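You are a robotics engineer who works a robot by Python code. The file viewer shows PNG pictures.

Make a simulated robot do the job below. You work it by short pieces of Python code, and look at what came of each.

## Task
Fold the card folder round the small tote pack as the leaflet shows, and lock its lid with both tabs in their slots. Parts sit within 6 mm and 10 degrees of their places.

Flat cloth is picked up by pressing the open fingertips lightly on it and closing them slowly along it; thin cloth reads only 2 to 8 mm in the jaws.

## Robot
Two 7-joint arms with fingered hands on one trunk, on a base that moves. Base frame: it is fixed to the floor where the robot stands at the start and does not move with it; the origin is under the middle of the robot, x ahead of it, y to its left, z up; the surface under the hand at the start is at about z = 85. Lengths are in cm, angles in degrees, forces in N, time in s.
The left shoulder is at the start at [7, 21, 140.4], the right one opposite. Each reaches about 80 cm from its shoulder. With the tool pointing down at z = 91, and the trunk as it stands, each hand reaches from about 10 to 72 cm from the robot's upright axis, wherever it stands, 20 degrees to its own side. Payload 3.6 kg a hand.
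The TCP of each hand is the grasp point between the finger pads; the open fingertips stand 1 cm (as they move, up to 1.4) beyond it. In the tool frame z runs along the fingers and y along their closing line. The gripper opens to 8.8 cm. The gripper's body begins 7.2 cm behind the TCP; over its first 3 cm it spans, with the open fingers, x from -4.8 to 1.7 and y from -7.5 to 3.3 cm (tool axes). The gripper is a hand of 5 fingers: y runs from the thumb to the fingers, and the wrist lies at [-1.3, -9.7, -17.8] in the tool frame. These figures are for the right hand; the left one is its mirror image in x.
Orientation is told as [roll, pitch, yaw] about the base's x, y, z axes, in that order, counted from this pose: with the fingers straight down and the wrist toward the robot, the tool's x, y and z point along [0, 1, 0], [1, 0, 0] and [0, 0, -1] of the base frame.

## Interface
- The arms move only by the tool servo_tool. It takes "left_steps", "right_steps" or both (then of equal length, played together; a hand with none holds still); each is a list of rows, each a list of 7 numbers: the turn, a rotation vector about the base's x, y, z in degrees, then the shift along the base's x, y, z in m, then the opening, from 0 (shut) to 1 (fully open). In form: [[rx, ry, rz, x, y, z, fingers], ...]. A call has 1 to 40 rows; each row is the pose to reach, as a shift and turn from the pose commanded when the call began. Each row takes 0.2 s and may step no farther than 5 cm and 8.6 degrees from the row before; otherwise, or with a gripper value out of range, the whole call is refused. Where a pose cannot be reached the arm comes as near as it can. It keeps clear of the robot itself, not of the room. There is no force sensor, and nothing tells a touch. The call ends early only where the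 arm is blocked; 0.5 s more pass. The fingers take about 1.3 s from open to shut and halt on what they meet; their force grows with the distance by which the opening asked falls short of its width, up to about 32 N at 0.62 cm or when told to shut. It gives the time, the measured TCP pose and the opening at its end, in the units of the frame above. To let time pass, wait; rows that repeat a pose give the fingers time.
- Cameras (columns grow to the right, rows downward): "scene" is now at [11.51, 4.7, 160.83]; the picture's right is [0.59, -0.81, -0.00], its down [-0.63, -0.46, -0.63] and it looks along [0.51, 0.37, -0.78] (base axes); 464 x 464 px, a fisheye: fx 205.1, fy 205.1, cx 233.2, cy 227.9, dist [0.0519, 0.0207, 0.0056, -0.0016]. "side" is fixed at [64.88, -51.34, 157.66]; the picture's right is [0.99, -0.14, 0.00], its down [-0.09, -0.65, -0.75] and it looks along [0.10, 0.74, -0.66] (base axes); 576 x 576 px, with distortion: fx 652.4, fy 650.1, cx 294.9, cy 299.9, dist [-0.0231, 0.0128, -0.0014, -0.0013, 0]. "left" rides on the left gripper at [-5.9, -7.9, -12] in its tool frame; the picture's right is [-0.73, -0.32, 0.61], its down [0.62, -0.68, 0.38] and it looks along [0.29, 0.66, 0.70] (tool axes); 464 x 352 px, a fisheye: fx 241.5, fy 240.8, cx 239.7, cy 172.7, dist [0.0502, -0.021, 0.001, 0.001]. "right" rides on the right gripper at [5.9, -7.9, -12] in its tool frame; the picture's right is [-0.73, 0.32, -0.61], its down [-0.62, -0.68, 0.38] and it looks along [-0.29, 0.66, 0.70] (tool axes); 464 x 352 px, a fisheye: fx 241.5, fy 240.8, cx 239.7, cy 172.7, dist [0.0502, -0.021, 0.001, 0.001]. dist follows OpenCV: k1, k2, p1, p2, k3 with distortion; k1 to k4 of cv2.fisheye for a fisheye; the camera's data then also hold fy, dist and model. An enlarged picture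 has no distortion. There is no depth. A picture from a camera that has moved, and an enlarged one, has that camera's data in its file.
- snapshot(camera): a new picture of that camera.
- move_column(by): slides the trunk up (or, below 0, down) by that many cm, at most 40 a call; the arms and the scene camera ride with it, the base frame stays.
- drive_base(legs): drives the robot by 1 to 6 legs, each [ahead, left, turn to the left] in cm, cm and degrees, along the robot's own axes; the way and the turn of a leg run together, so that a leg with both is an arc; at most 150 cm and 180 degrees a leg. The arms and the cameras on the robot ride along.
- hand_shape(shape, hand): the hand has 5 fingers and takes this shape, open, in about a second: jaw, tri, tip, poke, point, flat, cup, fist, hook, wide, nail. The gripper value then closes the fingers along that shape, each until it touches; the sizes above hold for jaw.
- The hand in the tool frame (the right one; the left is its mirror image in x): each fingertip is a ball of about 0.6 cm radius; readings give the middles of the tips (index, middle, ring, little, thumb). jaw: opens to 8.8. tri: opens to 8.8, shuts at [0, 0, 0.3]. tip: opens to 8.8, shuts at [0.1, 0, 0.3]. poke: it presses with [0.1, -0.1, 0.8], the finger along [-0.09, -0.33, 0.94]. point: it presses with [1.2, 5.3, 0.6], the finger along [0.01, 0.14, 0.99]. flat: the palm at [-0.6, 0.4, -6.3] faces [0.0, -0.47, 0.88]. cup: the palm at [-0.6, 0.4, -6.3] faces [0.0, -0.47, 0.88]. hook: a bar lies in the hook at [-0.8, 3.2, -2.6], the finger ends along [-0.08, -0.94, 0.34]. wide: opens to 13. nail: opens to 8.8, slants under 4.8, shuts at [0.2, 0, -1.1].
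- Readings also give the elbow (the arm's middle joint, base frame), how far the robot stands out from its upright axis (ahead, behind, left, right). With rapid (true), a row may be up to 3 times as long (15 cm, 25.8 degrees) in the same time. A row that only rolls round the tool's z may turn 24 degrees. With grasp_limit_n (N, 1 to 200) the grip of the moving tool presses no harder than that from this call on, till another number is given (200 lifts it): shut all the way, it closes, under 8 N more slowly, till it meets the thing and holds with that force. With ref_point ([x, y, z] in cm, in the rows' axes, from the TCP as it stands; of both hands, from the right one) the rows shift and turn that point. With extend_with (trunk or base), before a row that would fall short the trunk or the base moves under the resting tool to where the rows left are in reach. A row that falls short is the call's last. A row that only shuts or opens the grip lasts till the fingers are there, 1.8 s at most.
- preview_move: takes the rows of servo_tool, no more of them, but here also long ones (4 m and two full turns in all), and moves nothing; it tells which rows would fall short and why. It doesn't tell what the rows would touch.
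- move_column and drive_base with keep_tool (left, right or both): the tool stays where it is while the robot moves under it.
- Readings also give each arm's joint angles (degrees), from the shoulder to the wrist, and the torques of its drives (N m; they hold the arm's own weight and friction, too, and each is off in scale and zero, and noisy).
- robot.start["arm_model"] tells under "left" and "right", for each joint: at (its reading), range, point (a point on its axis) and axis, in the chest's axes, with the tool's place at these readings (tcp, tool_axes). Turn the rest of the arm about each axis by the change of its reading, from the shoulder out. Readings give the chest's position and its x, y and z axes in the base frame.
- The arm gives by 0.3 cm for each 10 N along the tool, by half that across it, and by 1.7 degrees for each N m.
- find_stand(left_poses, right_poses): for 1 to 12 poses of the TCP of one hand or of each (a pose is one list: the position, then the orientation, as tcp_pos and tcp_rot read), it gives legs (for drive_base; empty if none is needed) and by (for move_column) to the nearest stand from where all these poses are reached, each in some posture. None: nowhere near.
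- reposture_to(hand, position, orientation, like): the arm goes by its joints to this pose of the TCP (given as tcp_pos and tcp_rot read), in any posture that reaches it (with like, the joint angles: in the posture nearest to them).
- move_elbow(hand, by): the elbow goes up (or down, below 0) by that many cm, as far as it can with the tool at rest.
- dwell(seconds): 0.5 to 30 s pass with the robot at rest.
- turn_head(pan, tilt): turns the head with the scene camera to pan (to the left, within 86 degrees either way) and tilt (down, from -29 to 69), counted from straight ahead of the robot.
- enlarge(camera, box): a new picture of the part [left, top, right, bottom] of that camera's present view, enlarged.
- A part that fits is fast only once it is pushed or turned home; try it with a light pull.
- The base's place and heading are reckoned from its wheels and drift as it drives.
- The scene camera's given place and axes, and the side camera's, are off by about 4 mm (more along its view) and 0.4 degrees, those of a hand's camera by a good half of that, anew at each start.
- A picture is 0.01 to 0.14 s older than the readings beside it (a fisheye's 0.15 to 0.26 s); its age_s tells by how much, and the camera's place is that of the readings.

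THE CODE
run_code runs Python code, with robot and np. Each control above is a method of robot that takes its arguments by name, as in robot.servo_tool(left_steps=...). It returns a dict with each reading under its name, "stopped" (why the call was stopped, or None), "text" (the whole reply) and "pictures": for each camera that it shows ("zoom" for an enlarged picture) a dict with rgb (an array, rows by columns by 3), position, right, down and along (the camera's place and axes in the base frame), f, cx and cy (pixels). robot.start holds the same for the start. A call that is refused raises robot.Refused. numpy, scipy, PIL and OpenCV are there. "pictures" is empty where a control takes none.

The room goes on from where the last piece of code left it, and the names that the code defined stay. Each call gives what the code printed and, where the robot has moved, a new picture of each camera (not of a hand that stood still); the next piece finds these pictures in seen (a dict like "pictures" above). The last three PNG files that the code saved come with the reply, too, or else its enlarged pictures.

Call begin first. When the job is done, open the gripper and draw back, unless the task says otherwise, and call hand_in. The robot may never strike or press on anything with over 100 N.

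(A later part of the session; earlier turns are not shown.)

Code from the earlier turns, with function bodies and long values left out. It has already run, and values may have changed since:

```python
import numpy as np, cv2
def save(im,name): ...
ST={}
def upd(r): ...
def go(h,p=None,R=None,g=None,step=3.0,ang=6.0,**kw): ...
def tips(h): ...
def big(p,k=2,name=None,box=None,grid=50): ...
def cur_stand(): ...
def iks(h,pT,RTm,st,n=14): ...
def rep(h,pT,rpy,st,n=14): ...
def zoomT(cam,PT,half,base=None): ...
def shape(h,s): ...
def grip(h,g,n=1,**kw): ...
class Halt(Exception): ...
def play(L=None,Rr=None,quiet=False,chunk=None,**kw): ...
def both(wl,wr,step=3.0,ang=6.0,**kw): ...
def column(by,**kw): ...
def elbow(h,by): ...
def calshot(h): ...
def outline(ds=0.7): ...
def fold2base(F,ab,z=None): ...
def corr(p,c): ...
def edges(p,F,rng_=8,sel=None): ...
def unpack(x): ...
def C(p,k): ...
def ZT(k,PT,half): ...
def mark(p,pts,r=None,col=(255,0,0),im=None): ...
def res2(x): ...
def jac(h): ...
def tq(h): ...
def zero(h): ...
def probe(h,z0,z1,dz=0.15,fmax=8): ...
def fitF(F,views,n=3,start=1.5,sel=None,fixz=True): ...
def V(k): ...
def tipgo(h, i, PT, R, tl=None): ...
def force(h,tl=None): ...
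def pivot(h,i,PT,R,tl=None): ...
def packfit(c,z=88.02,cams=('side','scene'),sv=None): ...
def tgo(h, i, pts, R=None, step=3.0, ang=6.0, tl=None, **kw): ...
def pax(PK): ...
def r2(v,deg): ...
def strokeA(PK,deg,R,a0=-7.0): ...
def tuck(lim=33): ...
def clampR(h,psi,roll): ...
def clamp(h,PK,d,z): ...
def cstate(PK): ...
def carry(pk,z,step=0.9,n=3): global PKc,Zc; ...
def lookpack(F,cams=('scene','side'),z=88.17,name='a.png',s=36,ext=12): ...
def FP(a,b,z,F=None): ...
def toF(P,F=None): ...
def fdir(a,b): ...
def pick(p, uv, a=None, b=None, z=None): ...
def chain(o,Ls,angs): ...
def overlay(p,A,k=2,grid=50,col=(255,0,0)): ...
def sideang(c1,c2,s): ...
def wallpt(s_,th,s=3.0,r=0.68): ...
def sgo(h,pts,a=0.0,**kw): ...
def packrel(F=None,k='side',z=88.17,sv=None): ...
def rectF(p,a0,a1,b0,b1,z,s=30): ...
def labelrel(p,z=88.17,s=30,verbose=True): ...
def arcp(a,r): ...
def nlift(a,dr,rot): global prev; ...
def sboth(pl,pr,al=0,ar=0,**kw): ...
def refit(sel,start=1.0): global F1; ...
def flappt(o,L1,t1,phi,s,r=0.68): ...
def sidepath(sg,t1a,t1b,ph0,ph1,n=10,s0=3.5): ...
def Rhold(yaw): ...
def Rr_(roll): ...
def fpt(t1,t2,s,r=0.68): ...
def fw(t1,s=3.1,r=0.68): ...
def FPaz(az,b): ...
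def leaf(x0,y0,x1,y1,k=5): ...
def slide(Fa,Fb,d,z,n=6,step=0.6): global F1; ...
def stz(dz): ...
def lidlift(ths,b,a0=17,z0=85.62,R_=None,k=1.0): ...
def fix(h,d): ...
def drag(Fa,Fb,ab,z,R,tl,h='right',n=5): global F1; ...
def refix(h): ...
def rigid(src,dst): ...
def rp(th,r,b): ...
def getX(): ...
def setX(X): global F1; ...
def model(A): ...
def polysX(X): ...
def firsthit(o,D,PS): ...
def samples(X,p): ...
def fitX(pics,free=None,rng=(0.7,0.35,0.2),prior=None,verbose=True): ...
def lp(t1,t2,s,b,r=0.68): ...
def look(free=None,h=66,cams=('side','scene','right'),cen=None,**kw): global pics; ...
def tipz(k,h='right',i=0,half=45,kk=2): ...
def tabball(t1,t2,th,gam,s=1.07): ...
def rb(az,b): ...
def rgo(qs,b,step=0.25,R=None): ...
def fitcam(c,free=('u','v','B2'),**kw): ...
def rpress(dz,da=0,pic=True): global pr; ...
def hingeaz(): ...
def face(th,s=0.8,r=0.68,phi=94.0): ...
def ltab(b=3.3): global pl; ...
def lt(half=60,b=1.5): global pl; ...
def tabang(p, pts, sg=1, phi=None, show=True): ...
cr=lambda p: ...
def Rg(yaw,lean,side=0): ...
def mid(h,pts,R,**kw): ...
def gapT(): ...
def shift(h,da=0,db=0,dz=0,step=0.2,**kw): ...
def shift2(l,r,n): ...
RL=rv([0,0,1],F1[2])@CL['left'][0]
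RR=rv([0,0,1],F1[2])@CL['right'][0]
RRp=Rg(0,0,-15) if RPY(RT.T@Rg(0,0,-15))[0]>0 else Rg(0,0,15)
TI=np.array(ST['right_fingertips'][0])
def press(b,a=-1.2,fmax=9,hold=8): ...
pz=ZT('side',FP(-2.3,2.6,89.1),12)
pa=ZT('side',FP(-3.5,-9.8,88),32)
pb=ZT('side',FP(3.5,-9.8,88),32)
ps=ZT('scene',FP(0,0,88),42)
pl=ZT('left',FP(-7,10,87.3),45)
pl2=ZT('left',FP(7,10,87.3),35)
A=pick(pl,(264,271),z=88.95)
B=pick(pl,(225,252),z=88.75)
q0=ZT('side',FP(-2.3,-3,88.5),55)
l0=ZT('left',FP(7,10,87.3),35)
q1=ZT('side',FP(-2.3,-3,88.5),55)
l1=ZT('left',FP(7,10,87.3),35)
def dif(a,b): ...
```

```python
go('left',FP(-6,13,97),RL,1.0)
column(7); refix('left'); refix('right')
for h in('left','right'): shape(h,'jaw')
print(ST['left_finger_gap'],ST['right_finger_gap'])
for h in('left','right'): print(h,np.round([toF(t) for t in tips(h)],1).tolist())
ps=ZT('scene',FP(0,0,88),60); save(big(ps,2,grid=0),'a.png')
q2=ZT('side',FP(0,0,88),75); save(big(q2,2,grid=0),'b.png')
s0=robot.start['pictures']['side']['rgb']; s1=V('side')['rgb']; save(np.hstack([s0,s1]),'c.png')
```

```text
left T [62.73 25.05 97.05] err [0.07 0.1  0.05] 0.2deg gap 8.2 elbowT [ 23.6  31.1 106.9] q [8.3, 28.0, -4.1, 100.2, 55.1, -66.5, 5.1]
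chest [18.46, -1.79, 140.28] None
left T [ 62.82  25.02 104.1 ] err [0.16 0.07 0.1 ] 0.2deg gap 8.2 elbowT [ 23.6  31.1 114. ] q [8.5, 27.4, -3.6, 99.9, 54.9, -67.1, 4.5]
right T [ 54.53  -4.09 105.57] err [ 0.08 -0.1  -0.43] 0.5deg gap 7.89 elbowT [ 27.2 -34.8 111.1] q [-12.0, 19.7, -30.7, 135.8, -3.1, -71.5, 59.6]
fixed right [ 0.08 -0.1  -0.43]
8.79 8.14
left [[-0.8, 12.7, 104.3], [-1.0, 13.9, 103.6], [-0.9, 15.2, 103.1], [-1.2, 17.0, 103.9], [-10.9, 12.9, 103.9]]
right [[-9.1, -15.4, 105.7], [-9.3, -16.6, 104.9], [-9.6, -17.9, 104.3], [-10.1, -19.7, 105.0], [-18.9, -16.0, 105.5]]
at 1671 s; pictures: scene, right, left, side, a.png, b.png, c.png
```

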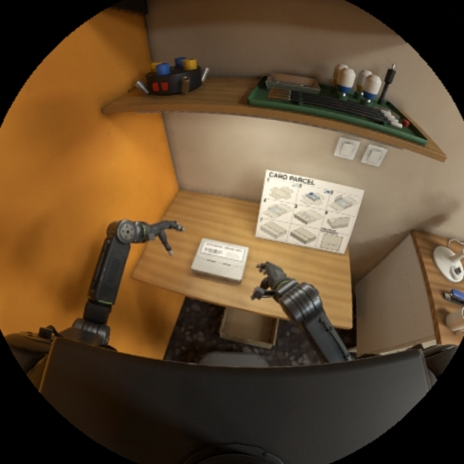

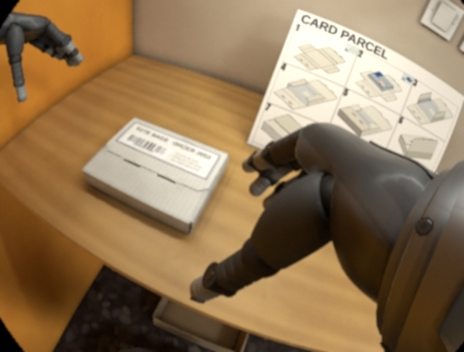

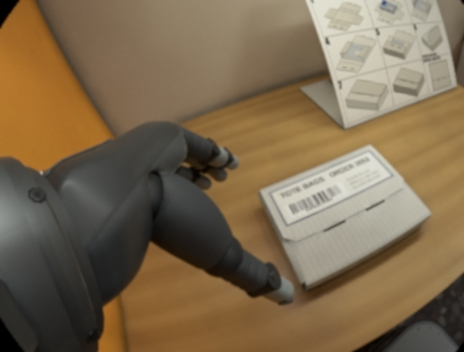

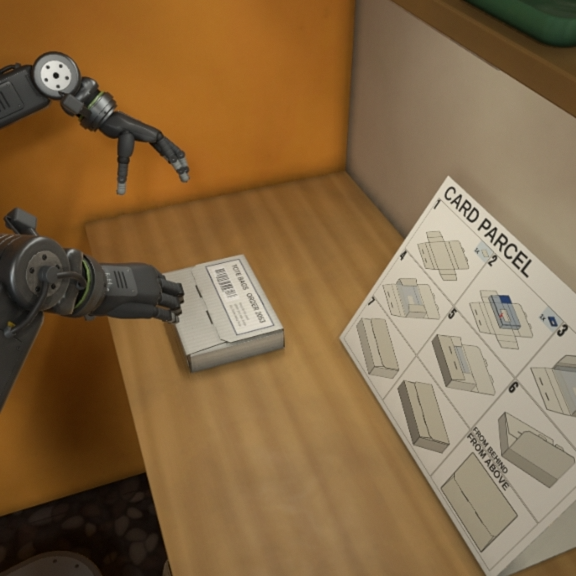

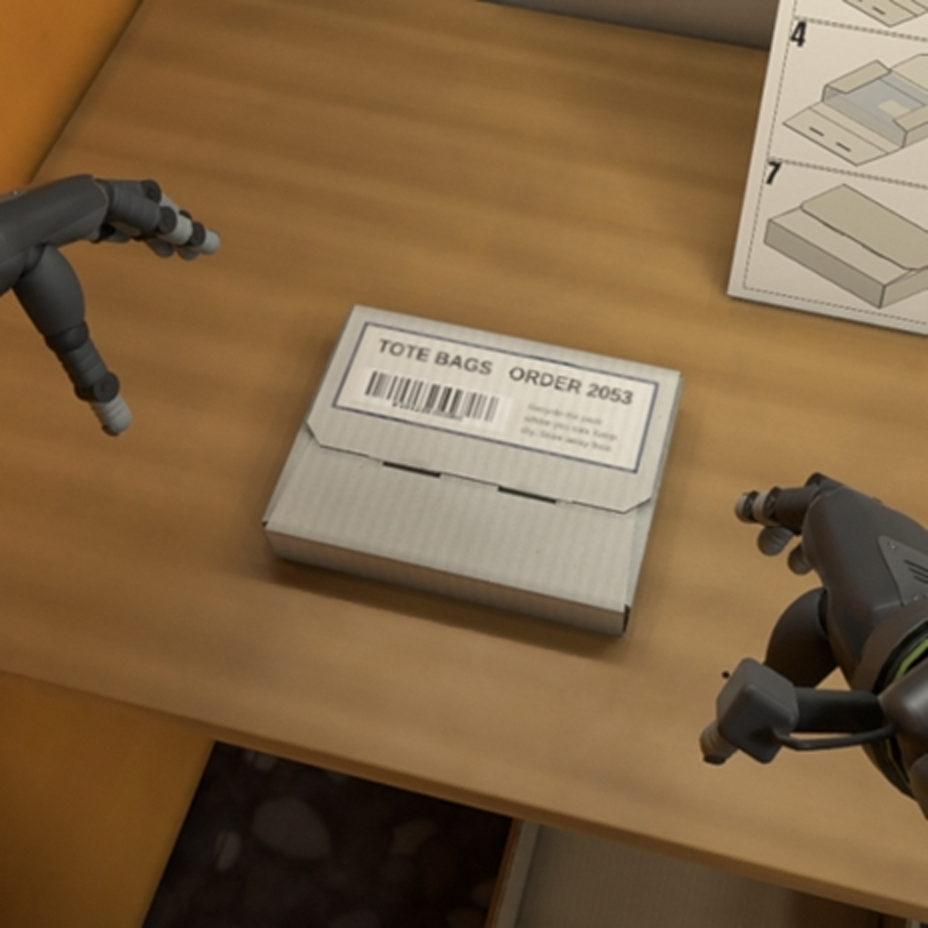

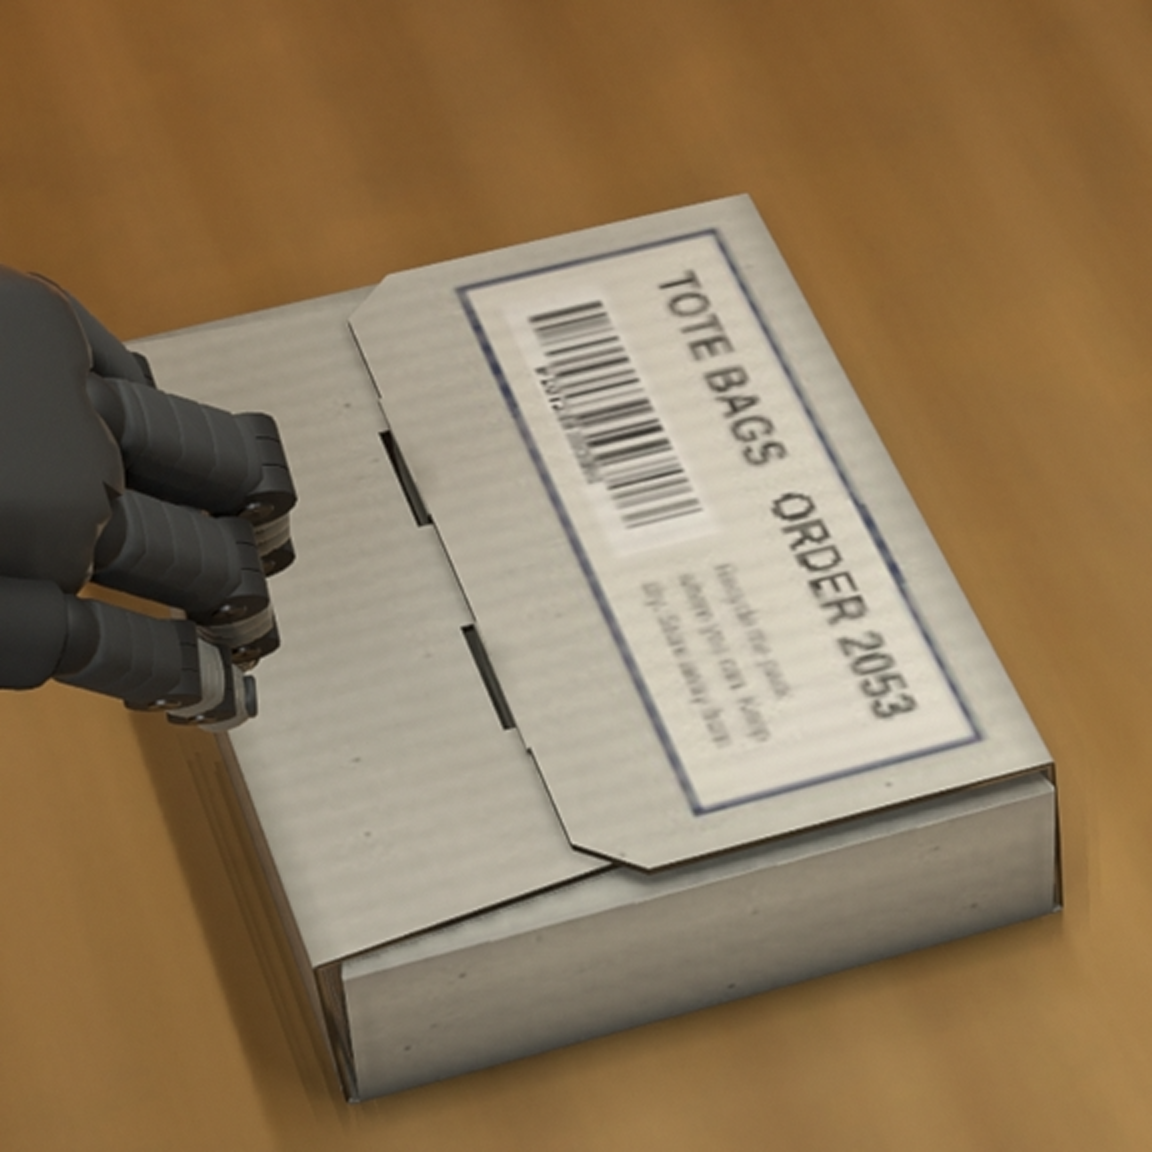

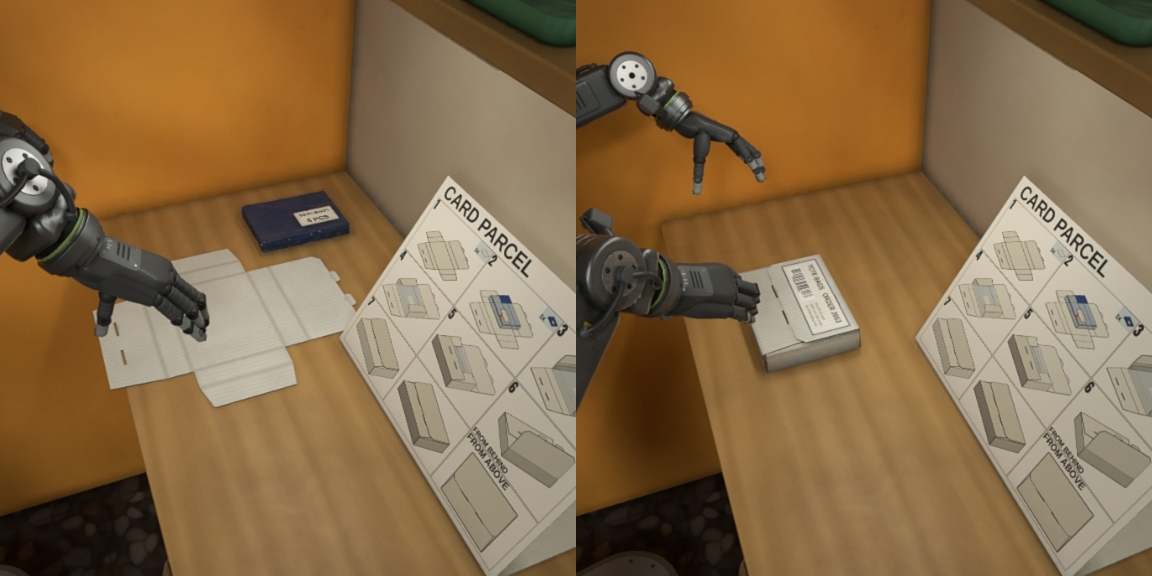

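Request:
hand_in()

```text
Handed in.
```

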